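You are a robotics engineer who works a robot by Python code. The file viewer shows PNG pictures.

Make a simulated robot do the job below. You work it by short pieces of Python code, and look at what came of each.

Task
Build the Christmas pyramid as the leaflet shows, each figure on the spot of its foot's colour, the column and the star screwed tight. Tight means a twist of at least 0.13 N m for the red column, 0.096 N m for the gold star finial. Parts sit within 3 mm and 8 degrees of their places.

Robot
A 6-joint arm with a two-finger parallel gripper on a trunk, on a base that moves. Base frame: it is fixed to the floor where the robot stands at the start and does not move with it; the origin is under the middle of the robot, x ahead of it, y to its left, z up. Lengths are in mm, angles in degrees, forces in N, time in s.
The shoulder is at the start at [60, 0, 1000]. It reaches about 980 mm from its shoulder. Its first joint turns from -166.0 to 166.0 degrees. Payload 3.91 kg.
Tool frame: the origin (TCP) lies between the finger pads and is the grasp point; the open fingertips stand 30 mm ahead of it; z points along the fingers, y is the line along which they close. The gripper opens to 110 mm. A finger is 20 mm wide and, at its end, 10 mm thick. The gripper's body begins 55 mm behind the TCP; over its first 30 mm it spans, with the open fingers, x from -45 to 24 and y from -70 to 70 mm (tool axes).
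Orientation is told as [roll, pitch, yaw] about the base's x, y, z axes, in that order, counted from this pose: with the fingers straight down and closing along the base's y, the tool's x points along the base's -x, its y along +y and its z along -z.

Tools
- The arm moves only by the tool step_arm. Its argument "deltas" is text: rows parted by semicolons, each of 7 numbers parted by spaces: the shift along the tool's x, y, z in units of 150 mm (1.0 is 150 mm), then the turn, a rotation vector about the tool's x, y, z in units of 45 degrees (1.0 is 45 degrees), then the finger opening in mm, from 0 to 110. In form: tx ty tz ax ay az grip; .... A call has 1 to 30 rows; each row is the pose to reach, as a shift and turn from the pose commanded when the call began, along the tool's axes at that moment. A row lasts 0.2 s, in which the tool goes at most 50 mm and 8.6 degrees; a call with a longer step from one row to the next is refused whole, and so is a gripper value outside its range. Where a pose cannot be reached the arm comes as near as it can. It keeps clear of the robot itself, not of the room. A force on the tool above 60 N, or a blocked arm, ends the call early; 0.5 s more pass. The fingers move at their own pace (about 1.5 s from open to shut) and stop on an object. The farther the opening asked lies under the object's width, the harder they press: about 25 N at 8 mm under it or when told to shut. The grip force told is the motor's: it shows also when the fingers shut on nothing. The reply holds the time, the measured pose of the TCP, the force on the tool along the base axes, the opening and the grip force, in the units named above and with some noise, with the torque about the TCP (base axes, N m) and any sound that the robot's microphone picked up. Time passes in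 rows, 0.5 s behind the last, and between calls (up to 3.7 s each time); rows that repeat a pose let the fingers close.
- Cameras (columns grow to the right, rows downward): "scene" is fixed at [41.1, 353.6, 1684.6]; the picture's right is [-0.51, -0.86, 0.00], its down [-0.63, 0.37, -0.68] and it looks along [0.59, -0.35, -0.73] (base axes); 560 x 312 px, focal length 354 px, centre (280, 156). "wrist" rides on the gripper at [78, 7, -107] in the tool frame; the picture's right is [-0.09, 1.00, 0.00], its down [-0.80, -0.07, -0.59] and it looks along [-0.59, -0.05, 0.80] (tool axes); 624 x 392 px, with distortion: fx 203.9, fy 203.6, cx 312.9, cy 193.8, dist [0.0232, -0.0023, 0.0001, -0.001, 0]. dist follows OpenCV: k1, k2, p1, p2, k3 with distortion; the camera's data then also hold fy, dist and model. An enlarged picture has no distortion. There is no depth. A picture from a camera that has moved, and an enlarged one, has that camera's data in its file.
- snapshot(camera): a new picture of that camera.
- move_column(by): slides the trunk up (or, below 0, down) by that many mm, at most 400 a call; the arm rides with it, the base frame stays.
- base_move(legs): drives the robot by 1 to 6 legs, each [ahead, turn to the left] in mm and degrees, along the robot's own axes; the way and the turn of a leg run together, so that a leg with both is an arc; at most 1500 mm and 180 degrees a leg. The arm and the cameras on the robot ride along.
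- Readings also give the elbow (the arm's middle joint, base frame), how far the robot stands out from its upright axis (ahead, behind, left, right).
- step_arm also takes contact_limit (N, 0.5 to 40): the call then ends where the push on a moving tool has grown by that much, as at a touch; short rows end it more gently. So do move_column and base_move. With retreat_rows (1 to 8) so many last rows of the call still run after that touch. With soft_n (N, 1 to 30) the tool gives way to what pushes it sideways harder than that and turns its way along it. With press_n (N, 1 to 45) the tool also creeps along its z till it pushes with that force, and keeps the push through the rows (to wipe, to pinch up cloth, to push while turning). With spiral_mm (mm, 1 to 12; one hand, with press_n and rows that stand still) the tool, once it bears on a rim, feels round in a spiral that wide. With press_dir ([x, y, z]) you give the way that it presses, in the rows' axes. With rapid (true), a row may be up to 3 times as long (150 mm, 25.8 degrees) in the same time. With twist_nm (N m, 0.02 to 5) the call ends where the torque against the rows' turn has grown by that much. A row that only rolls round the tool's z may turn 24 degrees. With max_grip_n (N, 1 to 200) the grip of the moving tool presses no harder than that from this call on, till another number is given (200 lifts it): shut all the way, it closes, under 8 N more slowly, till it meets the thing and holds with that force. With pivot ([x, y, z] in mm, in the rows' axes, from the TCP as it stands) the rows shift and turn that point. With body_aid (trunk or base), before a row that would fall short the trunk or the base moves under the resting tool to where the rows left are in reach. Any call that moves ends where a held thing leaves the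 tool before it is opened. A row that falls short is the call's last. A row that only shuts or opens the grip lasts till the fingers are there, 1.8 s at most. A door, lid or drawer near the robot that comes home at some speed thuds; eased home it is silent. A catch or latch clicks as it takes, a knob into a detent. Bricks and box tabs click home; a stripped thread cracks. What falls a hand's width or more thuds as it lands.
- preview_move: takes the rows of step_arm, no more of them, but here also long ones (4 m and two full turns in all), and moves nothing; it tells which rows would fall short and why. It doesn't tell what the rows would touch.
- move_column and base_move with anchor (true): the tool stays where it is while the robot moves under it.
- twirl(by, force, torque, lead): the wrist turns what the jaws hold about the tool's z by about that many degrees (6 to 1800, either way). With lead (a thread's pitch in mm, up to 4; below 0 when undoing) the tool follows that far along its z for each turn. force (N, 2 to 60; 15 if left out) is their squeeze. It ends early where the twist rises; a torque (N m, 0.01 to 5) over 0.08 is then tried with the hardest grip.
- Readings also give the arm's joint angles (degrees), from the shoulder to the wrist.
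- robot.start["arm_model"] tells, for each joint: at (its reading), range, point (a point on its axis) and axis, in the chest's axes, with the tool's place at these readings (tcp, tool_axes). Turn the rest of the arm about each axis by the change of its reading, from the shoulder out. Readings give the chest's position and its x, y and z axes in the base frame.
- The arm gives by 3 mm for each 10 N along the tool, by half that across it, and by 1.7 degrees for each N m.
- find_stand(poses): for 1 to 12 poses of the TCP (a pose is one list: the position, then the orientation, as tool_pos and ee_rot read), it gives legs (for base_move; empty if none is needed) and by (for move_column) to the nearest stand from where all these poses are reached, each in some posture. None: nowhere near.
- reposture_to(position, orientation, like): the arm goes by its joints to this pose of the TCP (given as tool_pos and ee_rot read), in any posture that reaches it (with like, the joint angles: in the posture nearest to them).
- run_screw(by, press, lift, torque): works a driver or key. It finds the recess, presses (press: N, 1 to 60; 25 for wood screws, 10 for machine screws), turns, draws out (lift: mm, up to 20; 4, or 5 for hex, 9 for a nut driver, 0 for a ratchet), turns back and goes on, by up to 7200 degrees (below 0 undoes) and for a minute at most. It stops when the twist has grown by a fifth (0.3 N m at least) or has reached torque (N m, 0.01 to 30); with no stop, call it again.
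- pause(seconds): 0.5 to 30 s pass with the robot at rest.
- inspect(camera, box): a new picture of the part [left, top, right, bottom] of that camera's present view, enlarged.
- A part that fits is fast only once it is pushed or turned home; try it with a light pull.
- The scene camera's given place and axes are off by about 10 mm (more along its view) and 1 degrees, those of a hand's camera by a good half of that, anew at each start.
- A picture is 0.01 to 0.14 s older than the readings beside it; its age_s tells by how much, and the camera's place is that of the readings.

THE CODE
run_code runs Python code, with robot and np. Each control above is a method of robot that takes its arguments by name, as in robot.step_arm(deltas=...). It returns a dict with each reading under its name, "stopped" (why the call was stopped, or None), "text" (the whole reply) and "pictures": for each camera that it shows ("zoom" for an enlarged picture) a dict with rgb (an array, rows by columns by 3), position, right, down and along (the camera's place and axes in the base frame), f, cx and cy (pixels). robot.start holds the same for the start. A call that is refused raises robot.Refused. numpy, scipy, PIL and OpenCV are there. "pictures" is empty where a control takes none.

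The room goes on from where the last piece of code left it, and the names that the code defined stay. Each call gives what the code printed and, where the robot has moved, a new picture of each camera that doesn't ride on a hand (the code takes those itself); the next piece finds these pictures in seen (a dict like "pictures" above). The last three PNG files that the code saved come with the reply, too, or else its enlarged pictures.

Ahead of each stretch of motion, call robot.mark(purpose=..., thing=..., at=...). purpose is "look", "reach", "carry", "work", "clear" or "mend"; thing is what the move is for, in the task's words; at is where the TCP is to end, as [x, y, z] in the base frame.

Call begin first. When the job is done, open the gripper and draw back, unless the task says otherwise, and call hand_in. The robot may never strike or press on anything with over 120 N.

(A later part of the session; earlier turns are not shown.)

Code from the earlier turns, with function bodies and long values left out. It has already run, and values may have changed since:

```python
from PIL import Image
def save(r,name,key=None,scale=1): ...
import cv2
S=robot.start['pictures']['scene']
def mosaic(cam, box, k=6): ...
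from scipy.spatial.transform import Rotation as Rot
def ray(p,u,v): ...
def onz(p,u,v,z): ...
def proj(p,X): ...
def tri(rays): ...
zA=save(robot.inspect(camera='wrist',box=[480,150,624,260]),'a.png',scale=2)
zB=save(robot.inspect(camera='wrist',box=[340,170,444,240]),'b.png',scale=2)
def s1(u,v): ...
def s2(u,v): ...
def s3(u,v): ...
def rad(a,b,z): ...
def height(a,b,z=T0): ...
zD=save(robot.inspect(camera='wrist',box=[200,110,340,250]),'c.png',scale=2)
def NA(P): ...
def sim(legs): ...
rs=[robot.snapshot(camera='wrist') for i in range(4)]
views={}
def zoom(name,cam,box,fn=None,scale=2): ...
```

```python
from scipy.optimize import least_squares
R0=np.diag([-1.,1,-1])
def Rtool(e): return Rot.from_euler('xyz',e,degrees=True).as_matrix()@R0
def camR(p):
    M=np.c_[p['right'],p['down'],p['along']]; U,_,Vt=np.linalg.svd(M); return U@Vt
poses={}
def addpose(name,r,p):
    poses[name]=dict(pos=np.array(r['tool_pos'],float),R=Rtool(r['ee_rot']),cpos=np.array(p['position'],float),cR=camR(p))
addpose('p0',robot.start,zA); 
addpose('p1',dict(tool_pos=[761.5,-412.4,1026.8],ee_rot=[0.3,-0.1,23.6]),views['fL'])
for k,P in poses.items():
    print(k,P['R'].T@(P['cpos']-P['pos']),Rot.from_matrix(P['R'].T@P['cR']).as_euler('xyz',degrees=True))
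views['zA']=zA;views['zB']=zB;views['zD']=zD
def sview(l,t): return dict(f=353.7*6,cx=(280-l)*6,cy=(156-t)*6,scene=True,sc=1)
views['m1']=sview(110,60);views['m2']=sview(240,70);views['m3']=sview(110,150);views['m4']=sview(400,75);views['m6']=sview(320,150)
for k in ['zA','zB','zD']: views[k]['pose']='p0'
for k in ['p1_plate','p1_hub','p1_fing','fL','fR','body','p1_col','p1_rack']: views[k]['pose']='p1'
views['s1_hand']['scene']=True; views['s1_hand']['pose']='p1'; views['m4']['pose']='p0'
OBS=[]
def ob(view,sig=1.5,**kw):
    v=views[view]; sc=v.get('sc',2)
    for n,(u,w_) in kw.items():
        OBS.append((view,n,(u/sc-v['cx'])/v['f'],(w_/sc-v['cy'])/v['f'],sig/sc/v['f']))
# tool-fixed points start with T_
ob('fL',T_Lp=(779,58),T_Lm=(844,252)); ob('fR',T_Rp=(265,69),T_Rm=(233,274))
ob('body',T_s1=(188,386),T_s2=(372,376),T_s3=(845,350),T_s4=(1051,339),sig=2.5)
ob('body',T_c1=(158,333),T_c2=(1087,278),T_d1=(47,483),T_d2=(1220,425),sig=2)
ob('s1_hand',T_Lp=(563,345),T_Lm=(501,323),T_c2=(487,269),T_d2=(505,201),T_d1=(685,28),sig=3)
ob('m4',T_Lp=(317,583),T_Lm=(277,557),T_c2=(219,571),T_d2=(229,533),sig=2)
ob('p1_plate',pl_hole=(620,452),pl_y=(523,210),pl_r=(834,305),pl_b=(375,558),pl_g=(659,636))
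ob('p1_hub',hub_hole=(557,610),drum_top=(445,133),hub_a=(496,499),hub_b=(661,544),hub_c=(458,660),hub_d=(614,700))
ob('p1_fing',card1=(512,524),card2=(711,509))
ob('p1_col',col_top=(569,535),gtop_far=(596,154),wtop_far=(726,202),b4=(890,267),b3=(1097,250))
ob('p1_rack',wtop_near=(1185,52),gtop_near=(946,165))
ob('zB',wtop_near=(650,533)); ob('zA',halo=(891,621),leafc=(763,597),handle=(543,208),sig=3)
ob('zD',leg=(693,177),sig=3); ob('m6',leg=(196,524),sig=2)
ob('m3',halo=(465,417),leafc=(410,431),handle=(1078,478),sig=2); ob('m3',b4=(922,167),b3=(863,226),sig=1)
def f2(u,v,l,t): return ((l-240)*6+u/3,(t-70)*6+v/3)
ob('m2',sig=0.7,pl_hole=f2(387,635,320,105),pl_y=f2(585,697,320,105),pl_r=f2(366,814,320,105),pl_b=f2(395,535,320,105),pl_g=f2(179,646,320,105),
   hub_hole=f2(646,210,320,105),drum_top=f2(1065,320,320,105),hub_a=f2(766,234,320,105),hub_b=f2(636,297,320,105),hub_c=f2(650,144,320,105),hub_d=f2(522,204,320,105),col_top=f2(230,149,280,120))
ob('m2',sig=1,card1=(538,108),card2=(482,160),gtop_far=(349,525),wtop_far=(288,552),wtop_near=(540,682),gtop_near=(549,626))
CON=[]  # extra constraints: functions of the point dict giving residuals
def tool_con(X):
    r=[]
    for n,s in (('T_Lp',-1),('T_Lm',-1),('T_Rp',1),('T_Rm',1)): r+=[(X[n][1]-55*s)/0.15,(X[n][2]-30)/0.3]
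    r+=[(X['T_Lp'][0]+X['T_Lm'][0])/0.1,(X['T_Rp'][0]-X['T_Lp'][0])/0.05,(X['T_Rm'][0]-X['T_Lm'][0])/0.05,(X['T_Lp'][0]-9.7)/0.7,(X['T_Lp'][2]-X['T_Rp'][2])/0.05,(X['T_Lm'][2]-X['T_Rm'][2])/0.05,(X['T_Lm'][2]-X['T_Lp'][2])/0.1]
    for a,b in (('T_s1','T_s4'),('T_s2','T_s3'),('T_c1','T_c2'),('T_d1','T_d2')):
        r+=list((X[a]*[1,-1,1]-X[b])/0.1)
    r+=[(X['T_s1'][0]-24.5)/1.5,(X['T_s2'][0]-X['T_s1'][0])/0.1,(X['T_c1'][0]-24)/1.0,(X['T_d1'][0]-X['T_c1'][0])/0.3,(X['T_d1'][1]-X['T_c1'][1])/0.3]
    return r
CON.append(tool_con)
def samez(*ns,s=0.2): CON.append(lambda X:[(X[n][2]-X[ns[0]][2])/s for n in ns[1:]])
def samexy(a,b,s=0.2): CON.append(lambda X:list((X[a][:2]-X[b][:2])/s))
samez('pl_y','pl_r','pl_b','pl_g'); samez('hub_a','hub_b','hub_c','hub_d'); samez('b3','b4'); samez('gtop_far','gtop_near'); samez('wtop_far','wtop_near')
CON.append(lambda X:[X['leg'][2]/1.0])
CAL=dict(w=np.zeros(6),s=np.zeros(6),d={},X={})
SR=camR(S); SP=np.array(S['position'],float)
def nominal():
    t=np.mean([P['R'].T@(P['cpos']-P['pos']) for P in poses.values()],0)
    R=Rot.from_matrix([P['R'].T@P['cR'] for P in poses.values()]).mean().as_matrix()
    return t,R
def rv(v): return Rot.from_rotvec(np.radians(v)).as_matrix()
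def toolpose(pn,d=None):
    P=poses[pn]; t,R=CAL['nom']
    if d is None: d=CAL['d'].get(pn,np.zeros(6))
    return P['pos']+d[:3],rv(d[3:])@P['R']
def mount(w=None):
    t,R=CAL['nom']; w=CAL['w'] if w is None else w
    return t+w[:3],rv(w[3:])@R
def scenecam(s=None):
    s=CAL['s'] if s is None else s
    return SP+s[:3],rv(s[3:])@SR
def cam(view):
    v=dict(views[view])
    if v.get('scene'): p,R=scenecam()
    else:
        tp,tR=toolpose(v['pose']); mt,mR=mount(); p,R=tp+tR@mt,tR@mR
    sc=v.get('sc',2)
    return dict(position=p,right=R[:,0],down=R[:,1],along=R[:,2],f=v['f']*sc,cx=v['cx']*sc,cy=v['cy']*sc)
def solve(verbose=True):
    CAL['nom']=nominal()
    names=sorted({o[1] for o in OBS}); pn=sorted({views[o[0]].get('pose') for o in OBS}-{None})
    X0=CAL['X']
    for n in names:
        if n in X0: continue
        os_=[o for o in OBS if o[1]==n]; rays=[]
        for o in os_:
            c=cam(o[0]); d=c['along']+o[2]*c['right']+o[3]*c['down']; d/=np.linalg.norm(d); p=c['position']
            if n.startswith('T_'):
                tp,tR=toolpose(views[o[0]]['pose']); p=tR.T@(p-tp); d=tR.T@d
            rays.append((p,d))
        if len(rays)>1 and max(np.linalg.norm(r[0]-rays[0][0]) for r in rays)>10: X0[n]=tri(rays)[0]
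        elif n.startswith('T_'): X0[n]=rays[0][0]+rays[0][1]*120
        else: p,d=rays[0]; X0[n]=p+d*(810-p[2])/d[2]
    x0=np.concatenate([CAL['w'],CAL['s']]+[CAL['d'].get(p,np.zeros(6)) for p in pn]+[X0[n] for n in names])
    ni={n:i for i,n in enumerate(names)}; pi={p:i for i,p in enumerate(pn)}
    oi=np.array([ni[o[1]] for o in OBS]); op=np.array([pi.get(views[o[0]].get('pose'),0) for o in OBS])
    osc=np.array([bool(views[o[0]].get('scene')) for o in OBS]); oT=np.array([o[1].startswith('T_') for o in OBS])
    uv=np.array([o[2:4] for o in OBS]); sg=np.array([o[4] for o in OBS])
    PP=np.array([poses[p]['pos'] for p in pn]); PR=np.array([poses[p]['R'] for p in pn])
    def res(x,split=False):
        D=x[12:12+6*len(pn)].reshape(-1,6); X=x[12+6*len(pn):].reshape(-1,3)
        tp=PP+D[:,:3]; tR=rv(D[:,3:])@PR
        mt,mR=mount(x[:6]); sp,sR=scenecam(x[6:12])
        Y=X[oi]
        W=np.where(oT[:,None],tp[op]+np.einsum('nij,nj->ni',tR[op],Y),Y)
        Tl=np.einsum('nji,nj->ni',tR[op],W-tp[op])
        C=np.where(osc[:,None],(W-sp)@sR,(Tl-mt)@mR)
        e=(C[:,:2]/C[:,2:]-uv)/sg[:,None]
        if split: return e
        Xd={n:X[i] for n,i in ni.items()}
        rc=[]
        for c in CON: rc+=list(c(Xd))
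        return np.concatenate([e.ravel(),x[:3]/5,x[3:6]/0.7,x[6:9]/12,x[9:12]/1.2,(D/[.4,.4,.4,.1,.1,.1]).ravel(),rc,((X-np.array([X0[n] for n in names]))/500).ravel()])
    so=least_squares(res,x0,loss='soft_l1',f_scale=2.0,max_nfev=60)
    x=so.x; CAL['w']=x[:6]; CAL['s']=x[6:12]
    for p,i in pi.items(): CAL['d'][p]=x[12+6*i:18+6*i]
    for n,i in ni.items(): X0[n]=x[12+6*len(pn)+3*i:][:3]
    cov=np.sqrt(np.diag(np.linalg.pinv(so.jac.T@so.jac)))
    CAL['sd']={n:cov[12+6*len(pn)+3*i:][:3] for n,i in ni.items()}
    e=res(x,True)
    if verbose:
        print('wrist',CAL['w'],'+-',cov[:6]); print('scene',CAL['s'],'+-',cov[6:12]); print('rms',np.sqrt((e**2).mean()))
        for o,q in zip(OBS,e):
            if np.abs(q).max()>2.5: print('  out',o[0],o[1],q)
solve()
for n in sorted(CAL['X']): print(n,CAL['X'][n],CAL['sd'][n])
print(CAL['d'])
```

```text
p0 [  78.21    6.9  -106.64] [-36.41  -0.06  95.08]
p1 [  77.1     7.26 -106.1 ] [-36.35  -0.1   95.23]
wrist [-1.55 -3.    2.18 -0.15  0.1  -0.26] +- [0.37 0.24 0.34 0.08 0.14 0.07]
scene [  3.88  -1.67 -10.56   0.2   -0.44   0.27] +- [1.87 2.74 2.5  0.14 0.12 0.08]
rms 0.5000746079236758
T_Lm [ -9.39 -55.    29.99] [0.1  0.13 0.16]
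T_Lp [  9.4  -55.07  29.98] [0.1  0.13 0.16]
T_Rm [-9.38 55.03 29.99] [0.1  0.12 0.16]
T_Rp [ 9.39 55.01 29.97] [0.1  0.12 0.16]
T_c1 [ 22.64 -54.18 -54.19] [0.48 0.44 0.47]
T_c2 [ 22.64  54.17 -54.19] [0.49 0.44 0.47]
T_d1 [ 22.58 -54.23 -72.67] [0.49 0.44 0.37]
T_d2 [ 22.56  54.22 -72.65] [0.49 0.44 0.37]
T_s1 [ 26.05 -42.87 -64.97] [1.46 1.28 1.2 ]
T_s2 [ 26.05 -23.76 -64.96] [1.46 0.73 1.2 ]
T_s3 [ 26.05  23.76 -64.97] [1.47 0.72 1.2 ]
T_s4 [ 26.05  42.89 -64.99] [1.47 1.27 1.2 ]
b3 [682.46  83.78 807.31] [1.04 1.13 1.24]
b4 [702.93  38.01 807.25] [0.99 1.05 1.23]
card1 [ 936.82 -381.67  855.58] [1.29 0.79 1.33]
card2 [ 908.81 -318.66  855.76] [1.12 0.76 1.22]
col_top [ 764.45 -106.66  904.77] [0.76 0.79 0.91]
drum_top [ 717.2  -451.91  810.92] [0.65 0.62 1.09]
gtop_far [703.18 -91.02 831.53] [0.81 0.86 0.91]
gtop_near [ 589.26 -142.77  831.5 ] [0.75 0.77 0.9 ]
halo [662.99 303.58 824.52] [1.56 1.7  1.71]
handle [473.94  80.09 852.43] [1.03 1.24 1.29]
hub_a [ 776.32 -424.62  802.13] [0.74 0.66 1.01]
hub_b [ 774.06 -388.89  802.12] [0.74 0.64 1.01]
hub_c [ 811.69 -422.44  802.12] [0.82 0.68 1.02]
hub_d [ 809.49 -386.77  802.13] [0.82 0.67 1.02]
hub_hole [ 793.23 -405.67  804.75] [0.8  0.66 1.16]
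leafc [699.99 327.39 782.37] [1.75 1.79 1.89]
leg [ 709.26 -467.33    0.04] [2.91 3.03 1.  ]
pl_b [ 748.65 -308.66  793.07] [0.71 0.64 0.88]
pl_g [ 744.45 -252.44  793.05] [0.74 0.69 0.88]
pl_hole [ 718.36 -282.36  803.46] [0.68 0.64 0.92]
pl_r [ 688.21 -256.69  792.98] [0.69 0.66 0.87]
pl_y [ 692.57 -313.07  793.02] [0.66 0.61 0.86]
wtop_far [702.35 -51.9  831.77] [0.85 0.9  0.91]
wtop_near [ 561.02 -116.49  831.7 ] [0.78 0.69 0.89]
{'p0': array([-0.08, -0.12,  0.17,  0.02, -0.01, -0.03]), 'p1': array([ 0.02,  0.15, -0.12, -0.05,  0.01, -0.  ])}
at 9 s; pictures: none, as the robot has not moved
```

```python
from scipy.spatial.transform import Slerp
from scipy.interpolate import splprep, splev
ST=dict(pos=np.array([761.6,-412.3,1026.7]),R=Rtool([0.2,-0.1,23.6]),g=110.,n=1,last='p1')
LOG=[]
def Ry(yaw): return Rtool([0,0,yaw])
def yawof(R): return Rot.from_matrix(R@R0).as_euler('xyz',degrees=True)
def path(wps,yaw=None,g=None,vmax=42.,wmax=7.5,rad=35.,gspan=(0,0.8),yspan=(0,1),acc=14.,minrows=1,endv=None):
    """rows (pos,R,g) along a corner-rounded polyline, eased in and out. yaw is unwrapped, from ST['yaw']."""
    P=[ST['pos']]+[np.array(w,float) for w in wps]
    pts=[P[0]]
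    for i in range(1,len(P)-1):
        a,b,c=P[i-1],P[i],P[i+1]; la,lc=np.linalg.norm(b-a),np.linalg.norm(c-b)
        ra=min(rad,la*(0.5 if i>1 else 0.8)); rc=min(rad,lc*(0.5 if i<len(P)-2 else 0.8))
        p0,p2=b+(a-b)*ra/la,b+(c-b)*rc/lc
        pts+=[(1-t)**2*p0+2*t*(1-t)*b+t*t*p2 for t in np.linspace(0,1,12)]
    pts.append(P[-1]); pts=np.array(pts)
    s=np.r_[0,np.cumsum(np.linalg.norm(np.diff(pts,axis=0),axis=1))]+np.arange(len(pts))*1e-9; L=s[-1]
    e0=yawof(ST['R']); y0=ST.get('yaw',e0[2]); y0=e0[2]+360*np.round((y0-e0[2])/360)
    y1=y0 if yaw is None else yaw
    g1=ST['g'] if g is None else g
    for n in range(minrows,31):
        t=np.arange(1,n+1)/n
        k=min(0.5,max(vmax/acc,1)/n)
        def trap(t): 
            v=1/(1-k); return np.where(t<k,v*t*t/(2*k),np.where(t>1-k,1-v*(1-t)**2/(2*k),v*(t-k/2)))
        u=trap(t)
        uy=np.clip((u-yspan[0])/(yspan[1]-yspan[0]),0,1)
        du=np.diff(np.r_[0,u]); dy=np.diff(np.r_[0,uy])
        if du.max()*L<=vmax and dy.max()*abs(y1-y0)<=wmax and np.abs(np.diff(np.r_[0,du,0])).max()*L<=acc*1.3: break
    else:
        if du.max()*L>49 or dy.max()*abs(y1-y0)>8.4: raise Exception('too long')
    rows=[]
    for ui,uyi in zip(u,uy):
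        p=np.array([np.interp(ui*L,s,pts[:,j]) for j in range(3)])
        f=min(1,ui*2)
        R=Rtool([e0[0]*(1-f*ST.get('lev',1)),e0[1]*(1-f*ST.get('lev',1)),y0+(y1-y0)*uyi])
        gg=ST['g']+(g1-ST['g'])*np.clip((ui-gspan[0])/max(gspan[1]-gspan[0],1e-6),0,1)
        rows.append((p,R,gg))
    ST['yaw_next']=y1
    return rows
def totext(rows):
    out=[]
    for p,R,g in rows:
        d=ST['R'].T@(p-ST['pos'])/150; a=Rot.from_matrix(ST['R'].T@R).as_rotvec(degrees=True)/45
        out.append(' '.join('%.5f'%x for x in list(d)+list(a))+' %.1f'%g)
    return '; '.join(out)
def register(r,target=None,show=True):
    ST['n']+=1; pn='p%d'%ST['n']; ST['last']=pn
    w=robot.snapshot(camera='wrist')['pictures']['wrist']; addpose(pn,r,w); poses[pn]['target']=target; poses[pn]['r']={k:v for k,v in r.items() if k!='pictures'}; poses[pn]['img']=w
    t,R=CAL['nom']; P=poses[pn]; cR=P['cR']@R.T; cp=P['cpos']-cR@t
    if show:
        print(pn,'t',r['time_s'],'pos',r['tool_pos'],'rot',r['ee_rot'],'| from cam',cp,yawof(cR),'| F',r['contact_force'],'M',r['torque'],'w',r['gripper_width'],'gf',r['grip_force'],'stopped:',r['stopped'])
        extra=[l for l in r['text'].split('\n') if l.split(':')[0] not in ('time_s','tool_pos','ee_rot','contact_force','torque','gripper_width','grip_force','elbow','trunk travel left (down, up)','robot x, y, heading','stands out','chest position','chest axes')]
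        print('   ',' | '.join(extra))
    return pn,cp,cR
def run(rows,**kw):
    r=robot.step_arm(deltas=totext(rows),**kw)
    p,R,g=rows[-1]
    pn,cp,cR=register(r,(p,R))
    ST['g']=g; ST['yaw']=ST.get('yaw_next',yawof(R)[2])
    if r['stopped'] or any(k in kw for k in ('press_n','soft_n','spiral_mm')):
        ST['pos']=(poses[pn]['pos']+cp)/2; ST['R']=Rot.from_matrix([poses[pn]['R'],cR]).mean().as_matrix()
    else:
        ST['pos']=p.copy(); ST['R']=R
        print('    target',p,yawof(R),'err(read)',poses[pn]['pos']-p,'err(cam)',cp-p)
    return r
def preview(rows):
    r=robot.preview_move(deltas=totext(rows)); print(r['text'])
def wzoom(name,X,half=52,fn=None,scale=2):
    """enlarged wrist picture round base point X"""
    w=dict(poses[ST['last']]['img']); tp,tR=toolpose(ST['last']); mt,mR=mount(); R=tR@mR
    w.update(position=tp+tR@mt,right=R[:,0],down=R[:,1],along=R[:,2])
    u,v=proj(w,np.array(X,float)); hv=half*392/624
    u=np.clip(u,half,624-half); v=np.clip(v,hv,392-hv)
    z=zoom(name,'wrist',[u-half,v-hv,u+half,v+hv],fn,scale); z['pose']=ST['last']; z['sc']=scale; return z
def szoom(name,X,half=46.6,fn=None,scale=2):
    p,R=scenecam(); w=dict(position=p,right=R[:,0],down=R[:,1],along=R[:,2],f=353.7,cx=280,cy=156)
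    u,v=proj(w,np.array(X,float)); hv=half*312/560
    u=np.clip(u,half,560-half); v=np.clip(v,hv,312-hv)
    z=zoom(name,'scene',[u-half,v-hv,u+half,v+hv],fn,scale); z['pose']=ST['last']; z['scene']=True; z['sc']=scale; return z
def wfull(fn): Image.fromarray(poses[ST['last']]['img']['rgb']).resize((1248,784),Image.BICUBIC).save(fn)
rows=path([[720,-286,950],[718.4,-282.4,880]],yaw=24,g=42,rad=60)
print(len(rows)); preview(rows)
robot.mark(purpose='reach',thing='plate with the coloured spots',at=[718.4,-282.4,820])
r=run(rows)
wzoom('p2_plate',[718.4,-282.4,795],75,'a.png'); wfull('b.png'); szoom('s2_hand',[718,-282,850],fn='c.png')
```

```text
9
every row is in reach
p2 t 10.9 pos [719.0, -281.5, 879.6] rot [-0.1, -0.2, 23.9] | from cam [ 717.13 -283.17  878.97] [ 0.04 -0.25 23.96] | F [-0.3, 0.3, 0.0] M [-0.03, -0.01, 0.01] w 41.7 gf 0.0 stopped: None
    joint angles: [22.3, 9.6, 0.0, 141.0, -0.1, 29.2, -22.7] | joints allow a turn about the tool's z of: [190.0, -150.0]
    target [ 718.4 -282.4  880. ] [ 0.  0. 24.] err(read) [ 0.6  0.9 -0.4] err(cam) [-1.27 -0.77 -1.03]
at 11 s; pictures: scene, a.png, b.png, c.png
```

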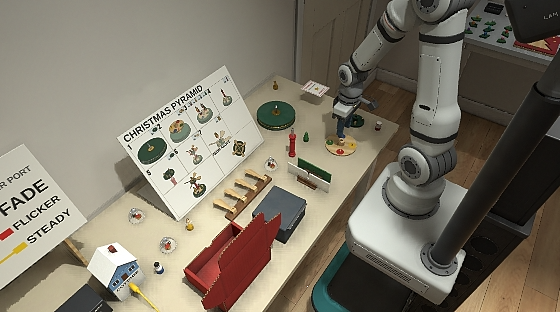

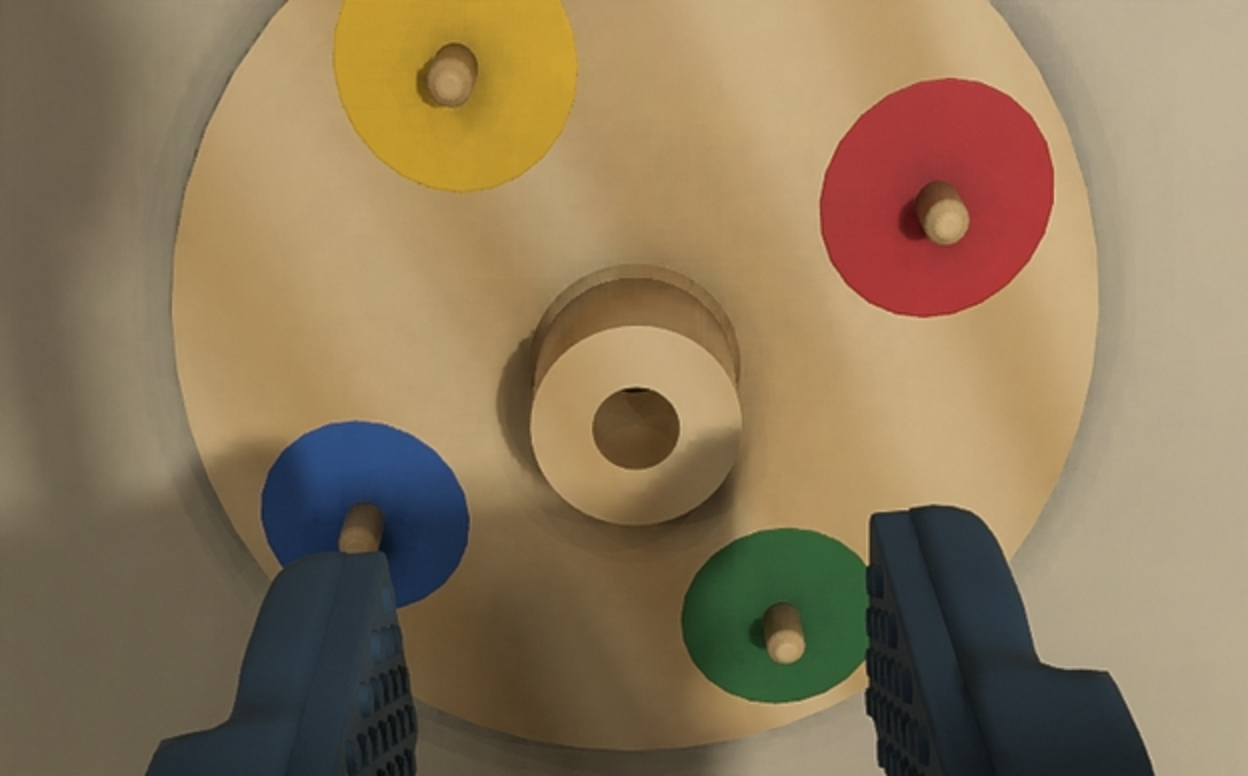

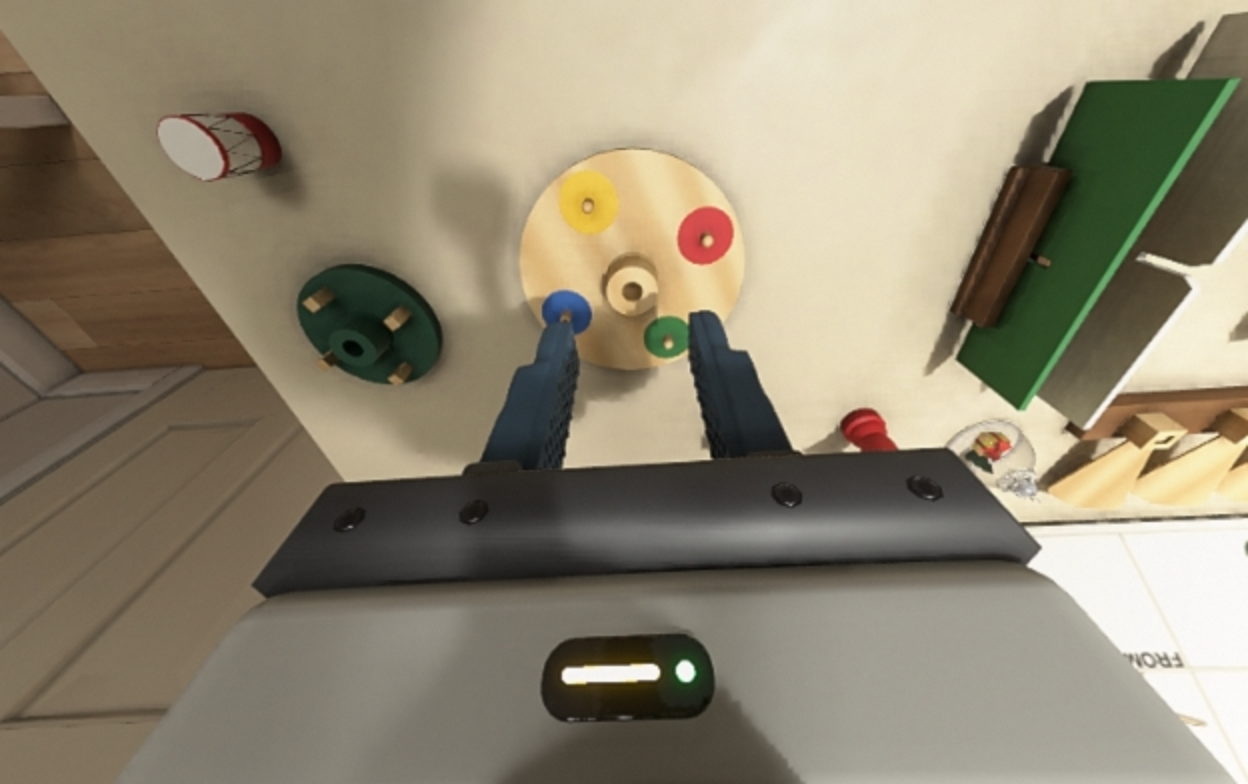

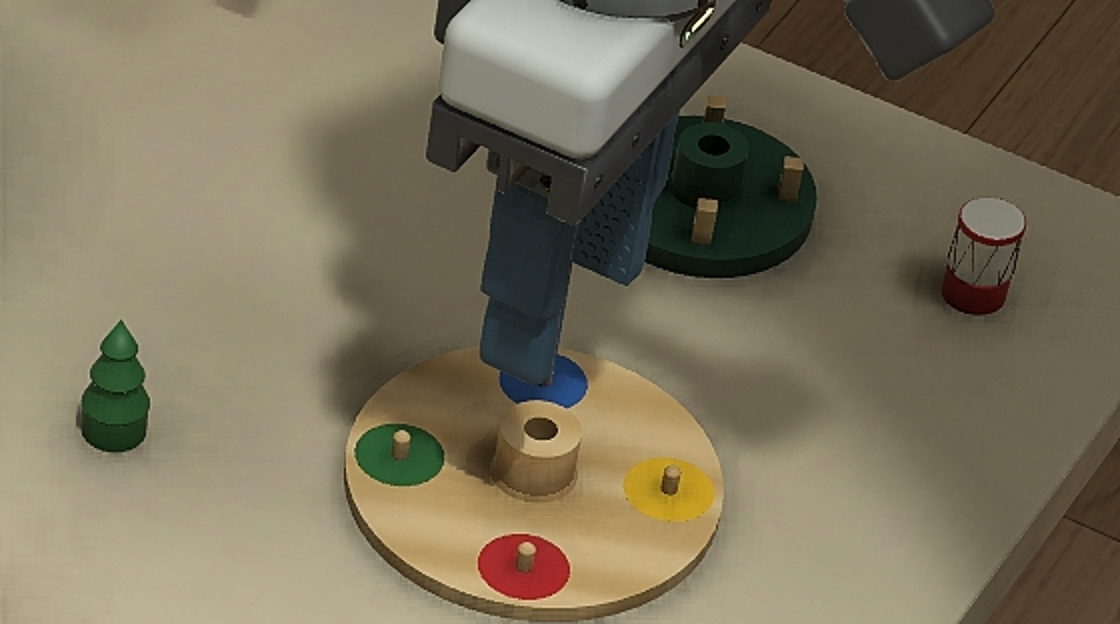

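```python
wzoom('p2_hub',[760,-425,800],90,'a.png'); wzoom('p2_rack',[660,-90,830],110,'b.png'); szoom('s2_base',[1000,-175,810],fn='c.png')
```

```text
at 11 s; pictures: a.png, b.png, c.png
```

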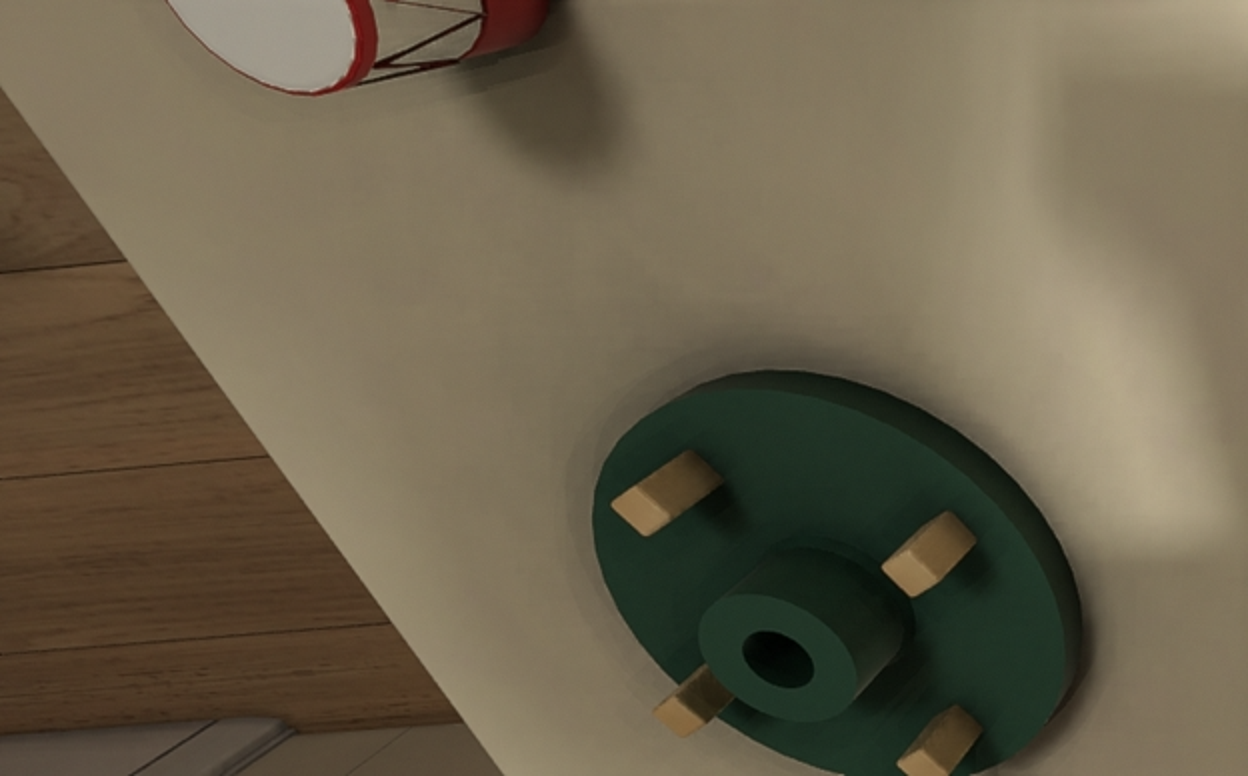

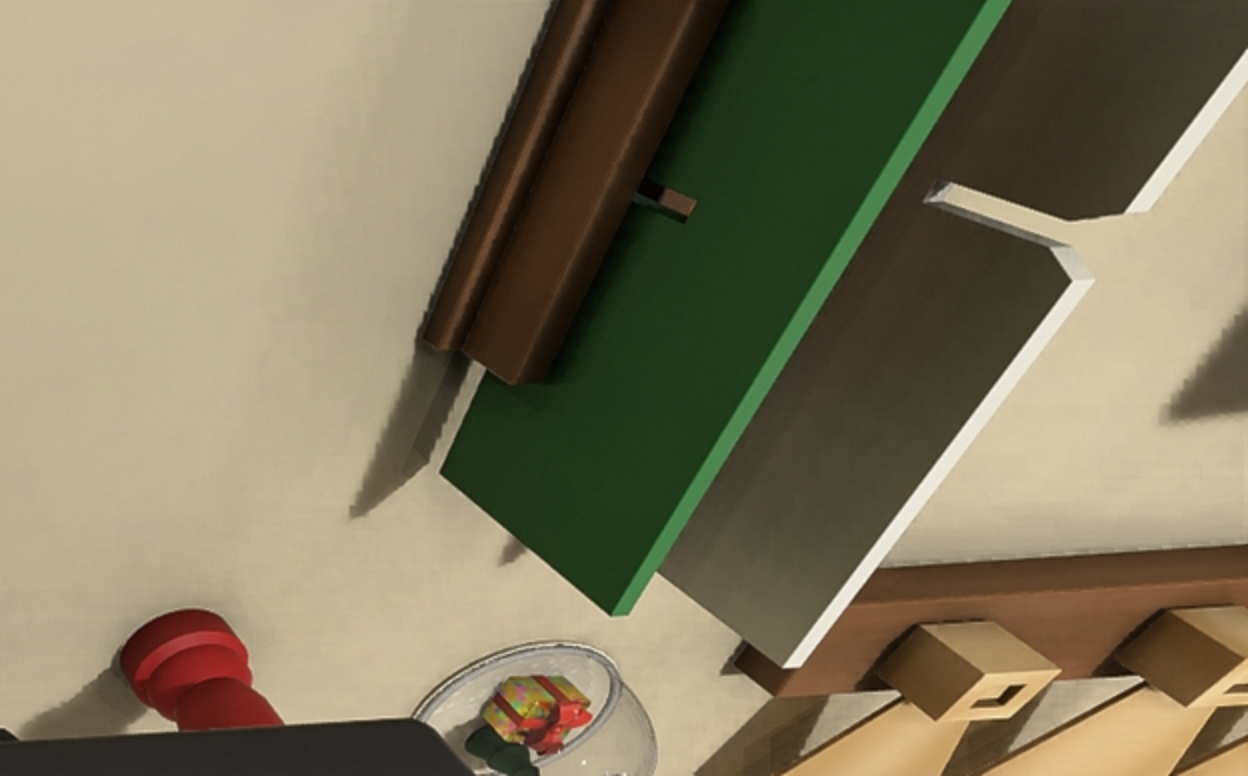

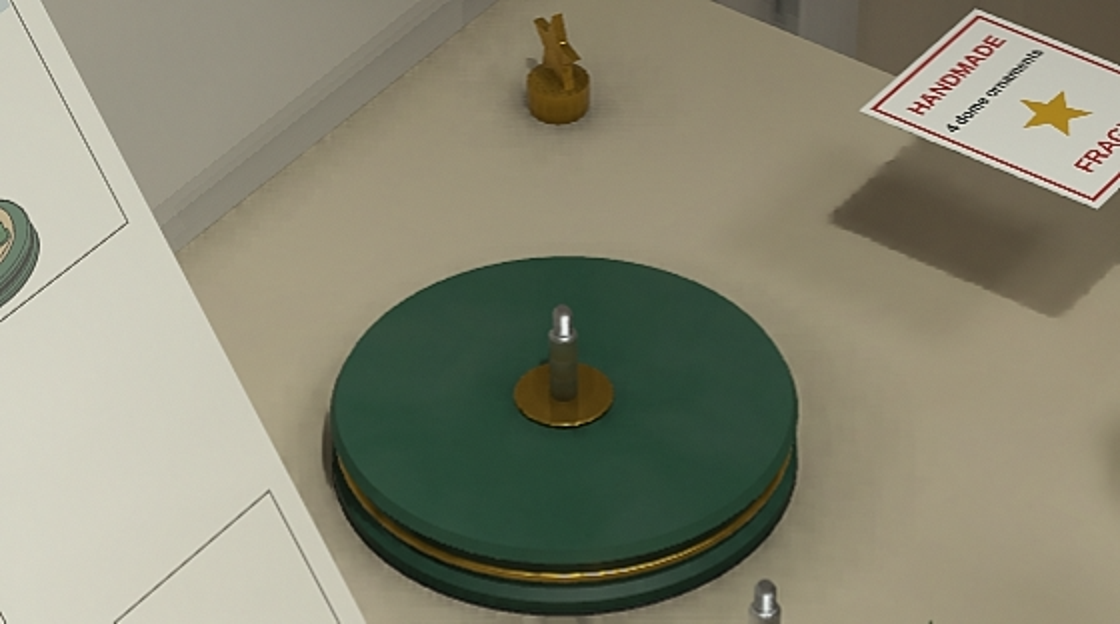

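```python
from scipy.ndimage import map_coordinates, gaussian_filter
for P in poses.values():
    P.setdefault('rpos',P['pos'].copy()); P.setdefault('rR',P['R'].copy())
def nominal():
    for P in poses.values():
        P.setdefault('rpos',P['pos'].copy()); P.setdefault('rR',P['R'].copy())
    t=np.array([78.,7.,-107.])
    R=Rot.from_matrix([P['rR'].T@P['cR'] for P in poses.values()]).mean().as_matrix()
    if 'nomR' not in CAL: CAL['nomR']=R
    for P in poses.values(): fuse(P,t,R)
    return t,CAL['nomR']
def fuse(P,t,R):
    P.setdefault('rpos',P['pos'].copy()); P.setdefault('rR',P['R'].copy())
    cR=P['cR']@R.T; Rm=Rot.from_matrix([P['rR'],cR]).mean().as_matrix()
    P['R']=Rm; P['pos']=(P['rpos']+P['cpos']-Rm@t)/2
ob('p2_plate',pl_hole=(636,428),pl_y=(451,83),pl_r=(946,222),pl_g=(787,649))
ob('p2_hub',hub_hole=(778,659),hub_a=(641,511),hub_b=(909,573),hub_c=(679,716),sig=2)
ob('p2_rack',gtop_far=(619,615),wtop_far=(793,667),b4=(998,696),sig=2)
ob('s2_hand',T_c2=(574,222),T_d2=(587,166),sig=2.5); ob('s2_hand',pl_hole=(540,428),pl_g=(402,436),pl_r=(527,548),pl_y=(672,472),hub_hole=(713,145),drum_top=(993,218),sig=1.3)
solve()
for n in sorted(CAL['X']):
    if not n.startswith('T_'): print(n,CAL['X'][n],CAL['sd'][n])
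print(CAL['d'], toolpose('p2')[0])
def img(view):
    v=views[view]; return v['rgb'].astype(np.float32)
def edgepts(view,c,r,ang=(0,360),n=90,search=6,minstr=4,sign=0):
    """edge points near the projected level circle; display-scale pixel coords"""
    C=cam(view); sc=views[view].get('sc',2); im=gaussian_filter(img(view),(0.7,0.7,0)); out=[]
    for a in np.radians(np.linspace(ang[0],ang[1],n,endpoint=False)):
        e=np.array([np.cos(a),np.sin(a),0]); tt=np.array([-e[1],e[0],0])
        p=proj(C,c+r*e)/sc; q=proj(C,c+r*e+0.1*tt)/sc-p; q/=np.linalg.norm(q); nn=np.array([q[1],-q[0]])
        if nn@(proj(C,c+(r+.1)*e)/sc-p)<0: nn=-nn
        s=np.arange(-search,search+.01,0.25); xy=p+s[:,None]*nn
        if xy.min()<2 or xy[:,0].max()>im.shape[1]-2 or xy[:,1].max()>im.shape[0]-2: continue
        pr=np.array([map_coordinates(im[...,k],[xy[:,1]-.5,xy[:,0]-.5],order=1) for k in range(3)]).T
        d=np.gradient(pr,0.25,axis=0); gmag=np.linalg.norm(d,axis=1)
        if sign: gmag=gmag*(np.sign(d.sum(1))==sign)
        gmag=gaussian_filter(gmag,1.5); i=gmag.argmax()
        if gmag[i]<minstr or i<2 or i>len(s)-3: continue
        den=gmag[i-1]-2*gmag[i]+gmag[i+1]; off=0.5*(gmag[i-1]-gmag[i+1])/den if den else 0
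        out.append((p+(s[i]+off*.25)*nn)*sc)
    return np.array(out)
def fitcirc(vs,c,r,free='xyr',search=(8,3),show=None,**kw):
    """vs: view name or list of (view,ang)"""
    if isinstance(vs,str): vs=[(vs,kw.pop('ang',(0,360)))]
    x=np.r_[np.array(c,float),r]; idx=['xyzr'.index(k) for k in free]
    for se in search:
        E=[(v,edgepts(v,x[:3],x[3],ang=a,search=se,**kw)) for v,a in vs]
        RY=[]
        for v,e in E:
            C=cam(v); RY.append((C['position'],np.array([ray(C,*p)[1] for p in e]),C['f']/views[v].get('sc',2)))
        def res(y):
            z=x.copy(); z[idx]=y; o_=[]
            for o,D,f in RY:
                t=(z[2]-o[2])/D[:,2]; Pn=o+D*t[:,None]
                o_.append((np.linalg.norm(Pn[:,:2]-z[:2],axis=1)-z[3])*f/t)
            return np.concatenate(o_)
        so=least_squares(res,x[idx],loss='cauchy',f_scale=0.4); x[idx]=so.x
    rr=res(so.x); print('circle',x,'n',len(rr),'inl',(np.abs(rr)<0.8).sum(),'med',round(float(np.median(np.abs(rr))),2))
    if show:
        v,e=E[0]; sc=views[v].get('sc',2); im=cv2.resize(views[v]['rgb'],None,fx=sc,fy=sc,interpolation=cv2.INTER_CUBIC)
        for p in e: cv2.circle(im,(int(p[0]),int(p[1])),2,(0,255,255),-1)
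        for a in np.radians(np.arange(0,360,3)):
            p=proj(cam(v),x[:3]+x[3]*np.array([np.cos(a),np.sin(a),0])); cv2.circle(im,(int(p[0]),int(p[1])),1,(255,0,255),-1)
        Image.fromarray(im).save(show)
    return x
h=CAL['X']['pl_hole']
fitcirc([('p2_plate',(0,360)),('p1_plate',(0,360)),('s2_hand',(0,360))],h,11,'xyzr',search=(4,2))
fitcirc([('p2_plate',(0,360)),('p1_plate',(0,360)),('s2_hand',(0,360))],h,4.5,'xyzr',search=(3,2))
for k in 'yrg':
    c=CAL['X']['pl_'+k]-[0,0,8]; fitcirc([('p2_plate',(0,360)),('p1_plate',(0,360)),('s2_hand',(0,360))],c,13,'xyzr',search=(6,2))
fitcirc([('p2_plate',(-90,110)),('p1_plate',(-40,120)),('s2_hand',(-110,60))],h-[0,0,18],56,'xyzr',search=(6,2))
fitcirc([('p2_plate',(170,240)),('p1_plate',(190,290)),('s2_hand',(100,200))],h-[0,0,24],56,'z',search=(3,2),sign=1)
```

```text
wrist [-2.03 -2.84  2.67 -0.08  0.19 -0.24] +- [0.33 0.21 0.32 0.07 0.13 0.07]
scene [ 4.1  -0.72 -8.69  0.26 -0.37  0.28] +- [1.71 2.56 2.17 0.12 0.1  0.08]
rms 0.5232884598266079
b3 [683.43  85.   805.59] [0.75 0.99 0.91]
b4 [703.87  39.16 805.53] [0.69 0.92 0.9 ]
card1 [ 938.19 -381.36  853.7 ] [1.1  0.69 1.16]
card2 [ 909.98 -318.15  854.06] [0.94 0.67 1.05]
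col_top [ 765.32 -105.8   903.48] [0.57 0.69 0.72]
drum_top [ 717.52 -451.66  809.36] [0.49 0.52 0.8 ]
gtop_far [704.01 -90.24 830.11] [0.54 0.74 0.69]
gtop_near [ 589.76 -141.84  830.11] [0.52 0.67 0.69]
halo [663.6  305.49 823.33] [1.38 1.53 1.53]
handle [474.12  81.36 851.4 ] [0.93 1.16 1.2 ]
hub_a [ 776.96 -424.3   800.12] [0.52 0.52 0.71]
hub_b [ 774.75 -388.54  800.14] [0.52 0.49 0.71]
hub_c [ 812.5  -422.12  800.1 ] [0.59 0.54 0.72]
hub_d [ 810.36 -386.4   800.14] [0.6  0.55 0.73]
hub_hole [ 793.95 -405.42  802.95] [0.58 0.53 0.8 ]
leafc [700.68 329.4  781.  ] [1.53 1.6  1.69]
leg [ 707.51 -464.93    0.04] [2.56 2.61 1.  ]
pl_b [ 749.28 -308.04  791.4 ] [0.49 0.51 0.66]
pl_g [ 745.25 -251.51  791.46] [0.48 0.5  0.65]
pl_hole [ 718.95 -281.79  801.86] [0.44 0.46 0.67]
pl_r [ 688.79 -255.79  791.35] [0.43 0.48 0.64]
pl_y [ 692.94 -312.09  791.36] [0.42 0.45 0.64]
wtop_far [703.11 -51.06 830.35] [0.57 0.77 0.69]
wtop_near [ 561.53 -115.63  830.34] [0.54 0.61 0.68]
{'p0': array([-0.08,  0.09,  0.09,  0.08, -0.01, -0.03]), 'p1': array([ 0.04,  0.4 , -0.28, -0.03, -0.04, -0.03]), 'p2': array([ 0.04, -0.54,  0.18, -0.06,  0.05,  0.08])} [ 718.26 -282.89  879.13]
Traceback (most recent call last):
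  File "code17", line 68, in <module>
    fitcirc([('p2_plate',(0,360)),('p1_plate',(0,360)),('s2_hand',(0,360))],h,11,'xyzr',search=(4,2))
    ~~~~~~~^^^^^^^^^^^^^^^^^^^^^^^^^^^^^^^^^^^^^^^^^^^^^^^^^^^^^^^^^^^^^^^^^^^^^^^^^^^^^^^^^^^^^^^^^^
  File "code17", line 58, in fitcirc
    so=least_squares(res,x[idx],loss='cauchy',f_scale=0.4); x[idx]=so.x
  File "code17", line 55, in res
    t=(z[2]-o[2])/D[:,2]; Pn=o+D*t[:,None]
                  ~^^^^^
IndexError: too many indices for array: array is 1-dimensional, but 2 were indexed
at 11 s; pictures: none, as the robot has not moved
```

```python
for v in ['p2_plate','p1_plate','s2_hand']:
    print(v,proj(cam(v),h),len(edgepts(v,h,11,search=4)),len(edgepts(v,h,11,search=2)),views[v]['rgb'].shape,views[v]['rgb'].dtype)
```

```text
p2_plate [636.83 428.34] 0 1 (388, 624, 3) uint8
p1_plate [619.11 451.56] 56 0 (388, 624, 3) uint8
s2_hand [540.66 427.9 ] 80 38 (312, 560, 3) uint8
at 11 s; pictures: none, as the robot has not moved
```

```python
V3=[('p2_plate',(0,360)),('p1_plate',(0,360)),('s2_hand',(0,360))]
fitcirc(V3,h,12,'xyzr',search=(4,2.5))
fitcirc(V3,h,5,'xyzr',search=(3,2.5))
for k in 'yrg':
    c=CAL['X']['pl_'+k]-[0,0,8]; fitcirc(V3,c,13,'xyzr',search=(6,2.5))
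fitcirc([('p2_plate',(-90,110)),('p1_plate',(-40,120)),('s2_hand',(-110,60))],h-[0,0,18],55,'xyzr',search=(8,2.5))
# base rim
C=cam('s2_base')
for z in (803,806,809): print(z,onz(C,564,396,z),onz(C,331,410,z),onz(C,798,410,z))
b=fitcirc([('s2_base',(-120,60))],[957,-153,803],75,'xyr',search=(10,3),show='a.png')
b2=fitcirc([('s2_base',(90,210))],[957,-153,778],75,'xy',search=(6,3),show='b.png',sign=1)
```

```text
circle [ 719.11 -281.77  801.74   12.01] n 254 inl 222 med 0.25
circle [ 719.12 -281.77  801.72    4.95] n 270 inl 229 med 0.34
circle [ 693.   -312.    783.61   13.46] n 239 inl 193 med 0.39
circle [ 688.87 -255.55  783.73   13.42] n 270 inl 236 med 0.31
circle [ 745.21 -251.48  783.94   13.41] n 260 inl 244 med 0.36
circle [ 718.91 -281.61  783.62   56.16] n 236 inl 211 med 0.3
803 [ 969.06 -157.33  803.  ] [1000.81  -89.93  803.  ] [ 925.11 -218.07  803.  ]
806 [ 965.88 -155.58  806.  ] [997.53 -88.4  806.  ] [ 922.08 -216.1   806.  ]
809 [ 962.71 -153.83  809.  ] [994.24 -86.88 809.  ] [ 919.06 -214.14  809.  ]
circle [ 967.85 -156.57  803.     73.38] n 90 inl 81 med 0.2
circle [ 959.33 -155.18  778.     75.  ] n 18 inl 5 med 1.38
at 11 s; pictures: a.png, b.png
```

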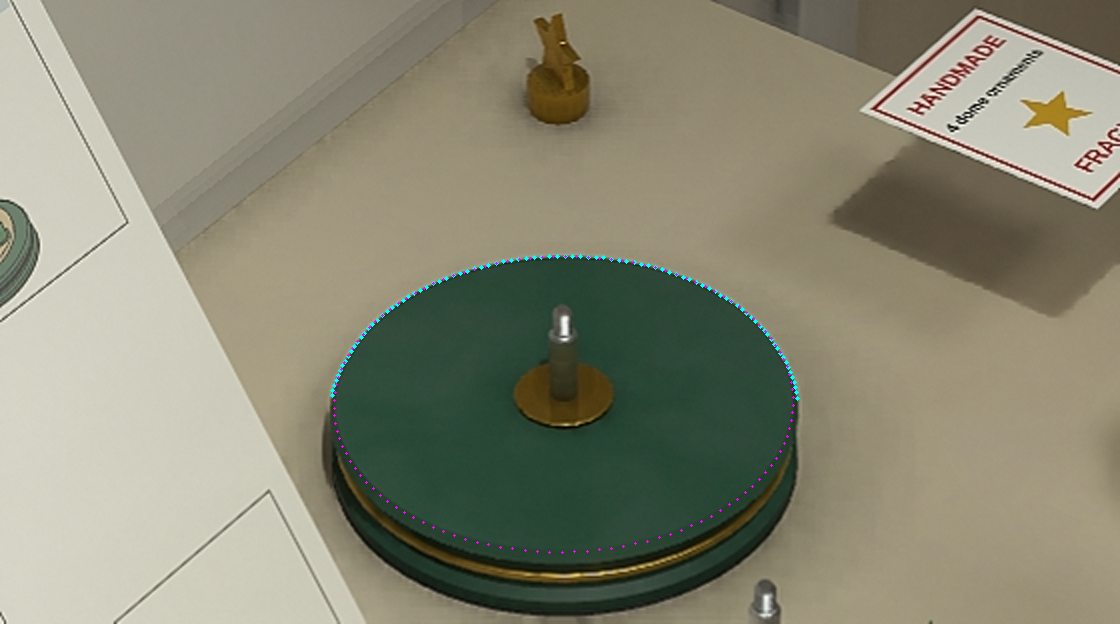

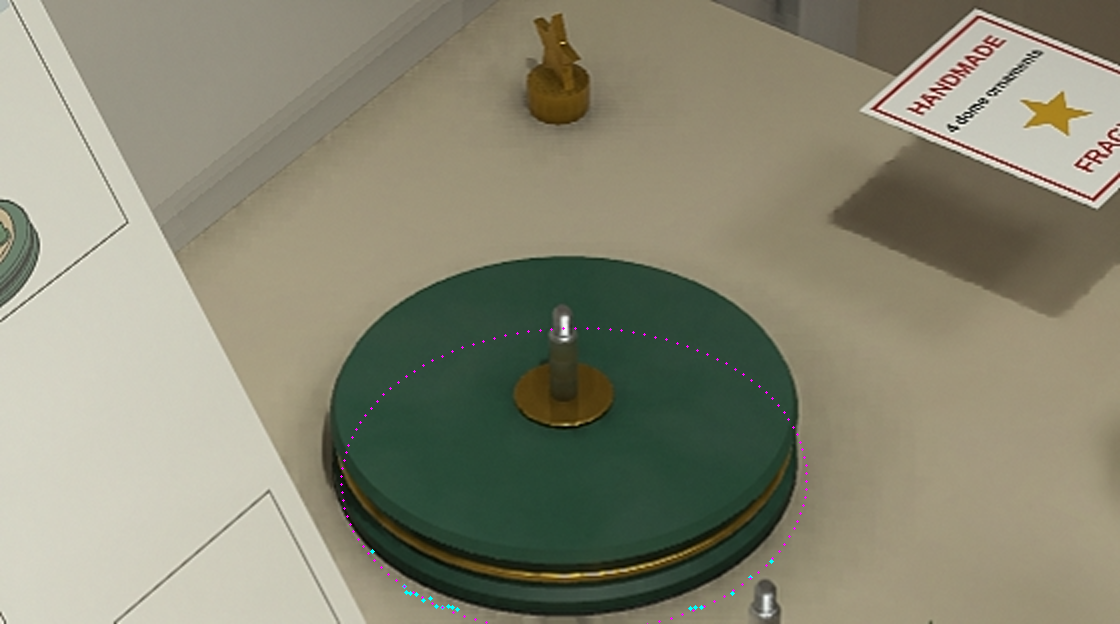

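```python
TZ=777.7
b2=fitcirc([('s2_base',(85,215))],[967,-156,TZ],75,'xy',search=(6,3),show='b.png',sign=1)
b3=fitcirc([('fR',(170,260)),('s2_base',(85,215))],[967,-156,TZ],75,'xyz',search=(8,3),show='a.png',sign=1)
b4=fitcirc([('p1_fing',(190,280)),('s2_base',(85,215))],[967,-156,TZ],75,'xyz',search=(6,3),sign=1)
def zat(view,u,v,xy):
    o,d=ray(cam(view),u,v); t=((np.array(xy)-o[:2])@d[:2])/(d[:2]@d[:2]); P=o+t*d; return P
for n,p in dict(washer=(564,394),shoulder=(563,335),top=(562,309)).items(): print(n,zat('s2_base',*p,b2[:2]))
C=cam('m1')
for k,p in dict(leafR=(925,491),leafL=(411,971)).items(): print(k,NA(onz(C,*p,TZ)))
print('base',NA(b2[:3]))
```

```text
circle [ 967.74 -156.7   777.7    75.  ] n 76 inl 76 med 0.1
circle [ 966.56 -155.79  779.24   75.  ] n 150 inl 149 med 0.18
circle [ 966.33 -155.84  779.31   75.  ] n 161 inl 158 med 0.13
washer [ 967.77 -156.64  805.03]
shoulder [ 967.75 -156.68  828.97]
top [ 967.82 -156.55  839.33]
leafR [ 777.09 -401.97  777.7 ]
leafL [775.72  16.11 777.7 ]
base [ 821.34 -535.23  777.7 ]
at 11 s; pictures: b.png, a.png
```

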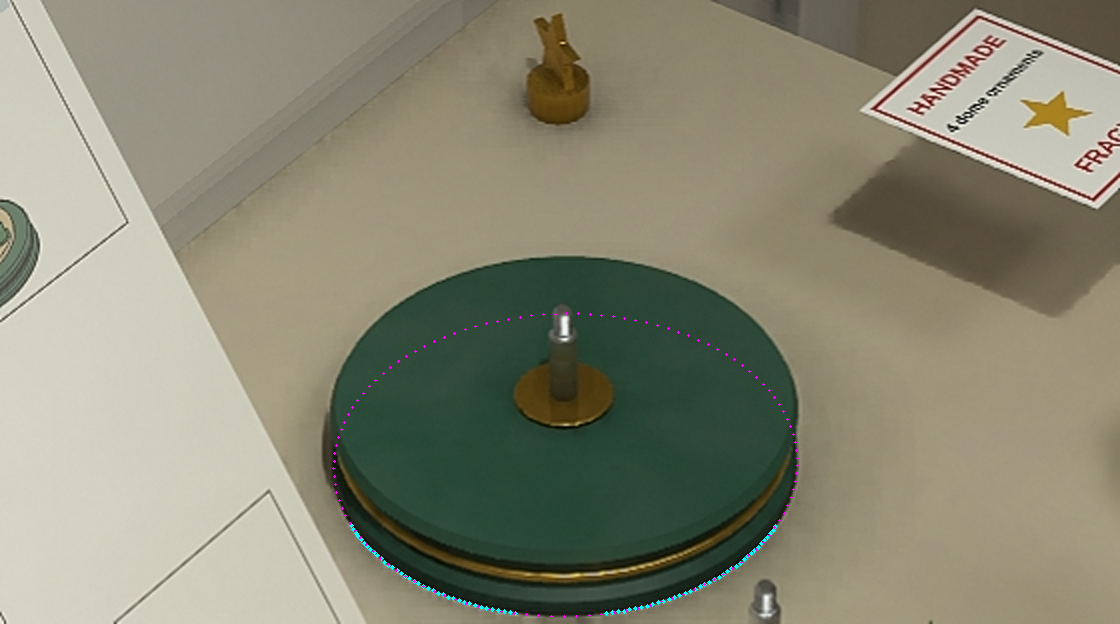

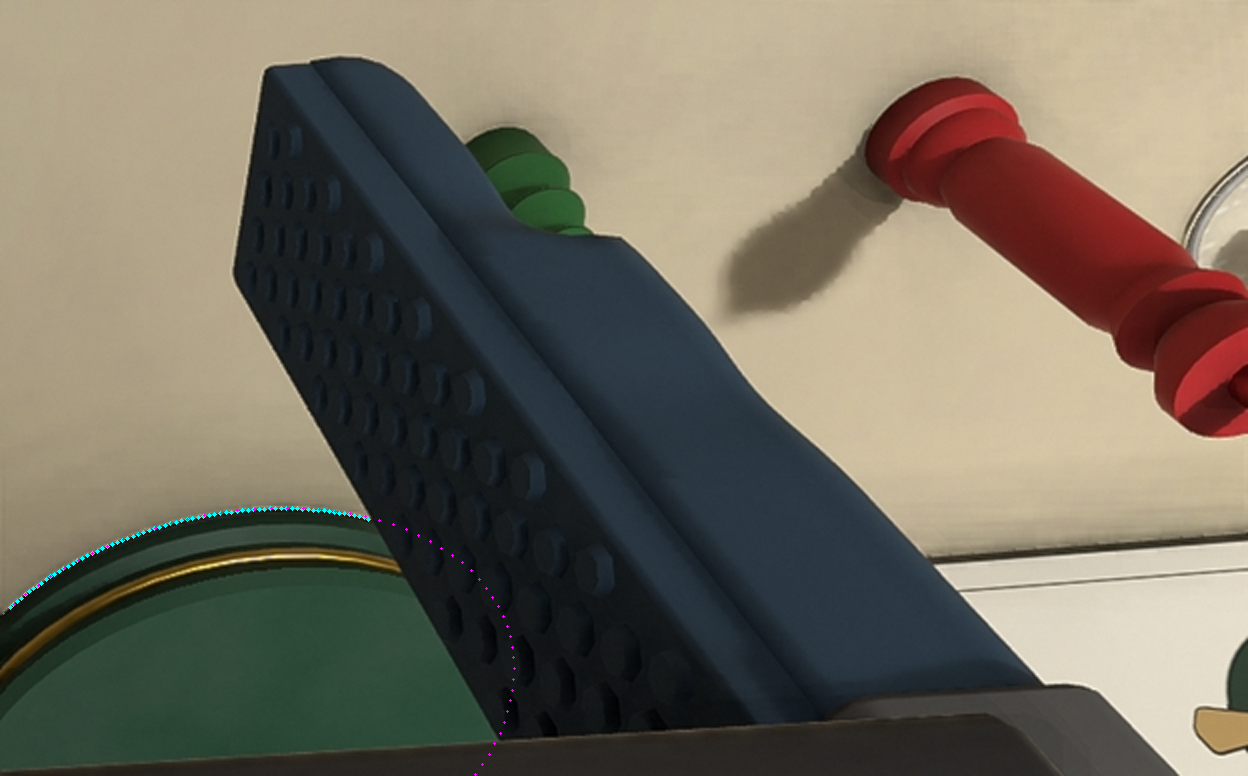

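```python
def sync(lev=True):
    tp,tR=toolpose(ST['last']); ST['pos']=tp.copy(); ST['R']=tR.copy()
sync()
def grip(rows,g,n=1): 
    p,R,_=rows[-1]; return rows+[(p,R,g)]*n
rows=path([[719.1,-281.8,817]],yaw=24,g=38,acc=8)
rows=rows+[rows[-1]]
rows=grip(rows,14)
robot.mark(purpose='reach',thing='plate with the coloured spots',at=[719.1,-281.8,817])
r=run(rows)
wzoom('p3_plate',[719,-282,795],90,'a.png'); szoom('s3_hand',[718,-282,820],fn='c.png')
```

```text
p3 t 13.0 pos [718.5, -281.0, 816.0] rot [0.3, 0.2, 23.8] | from cam [ 718.84 -280.43  814.85] [ 0.17  0.03 23.98] | F [1.1, -0.3, 0.2] M [0.0, -0.02, -0.02] w 22.8 gf 23.1 stopped: None
    mean force: [0.12, 0.07, -0.01] | joint angles: [22.0, 20.1, 0.0, 142.4, 0.4, 17.7, -22.9] | joints allow a turn about the tool's z of: [190.0, -150.0]
    target [ 719.1 -281.8  817. ] [ 0.  0. 24.] err(read) [-0.6  0.8 -1. ] err(cam) [-0.26  1.37 -2.15]
at 13 s; pictures: scene, a.png, c.png
```

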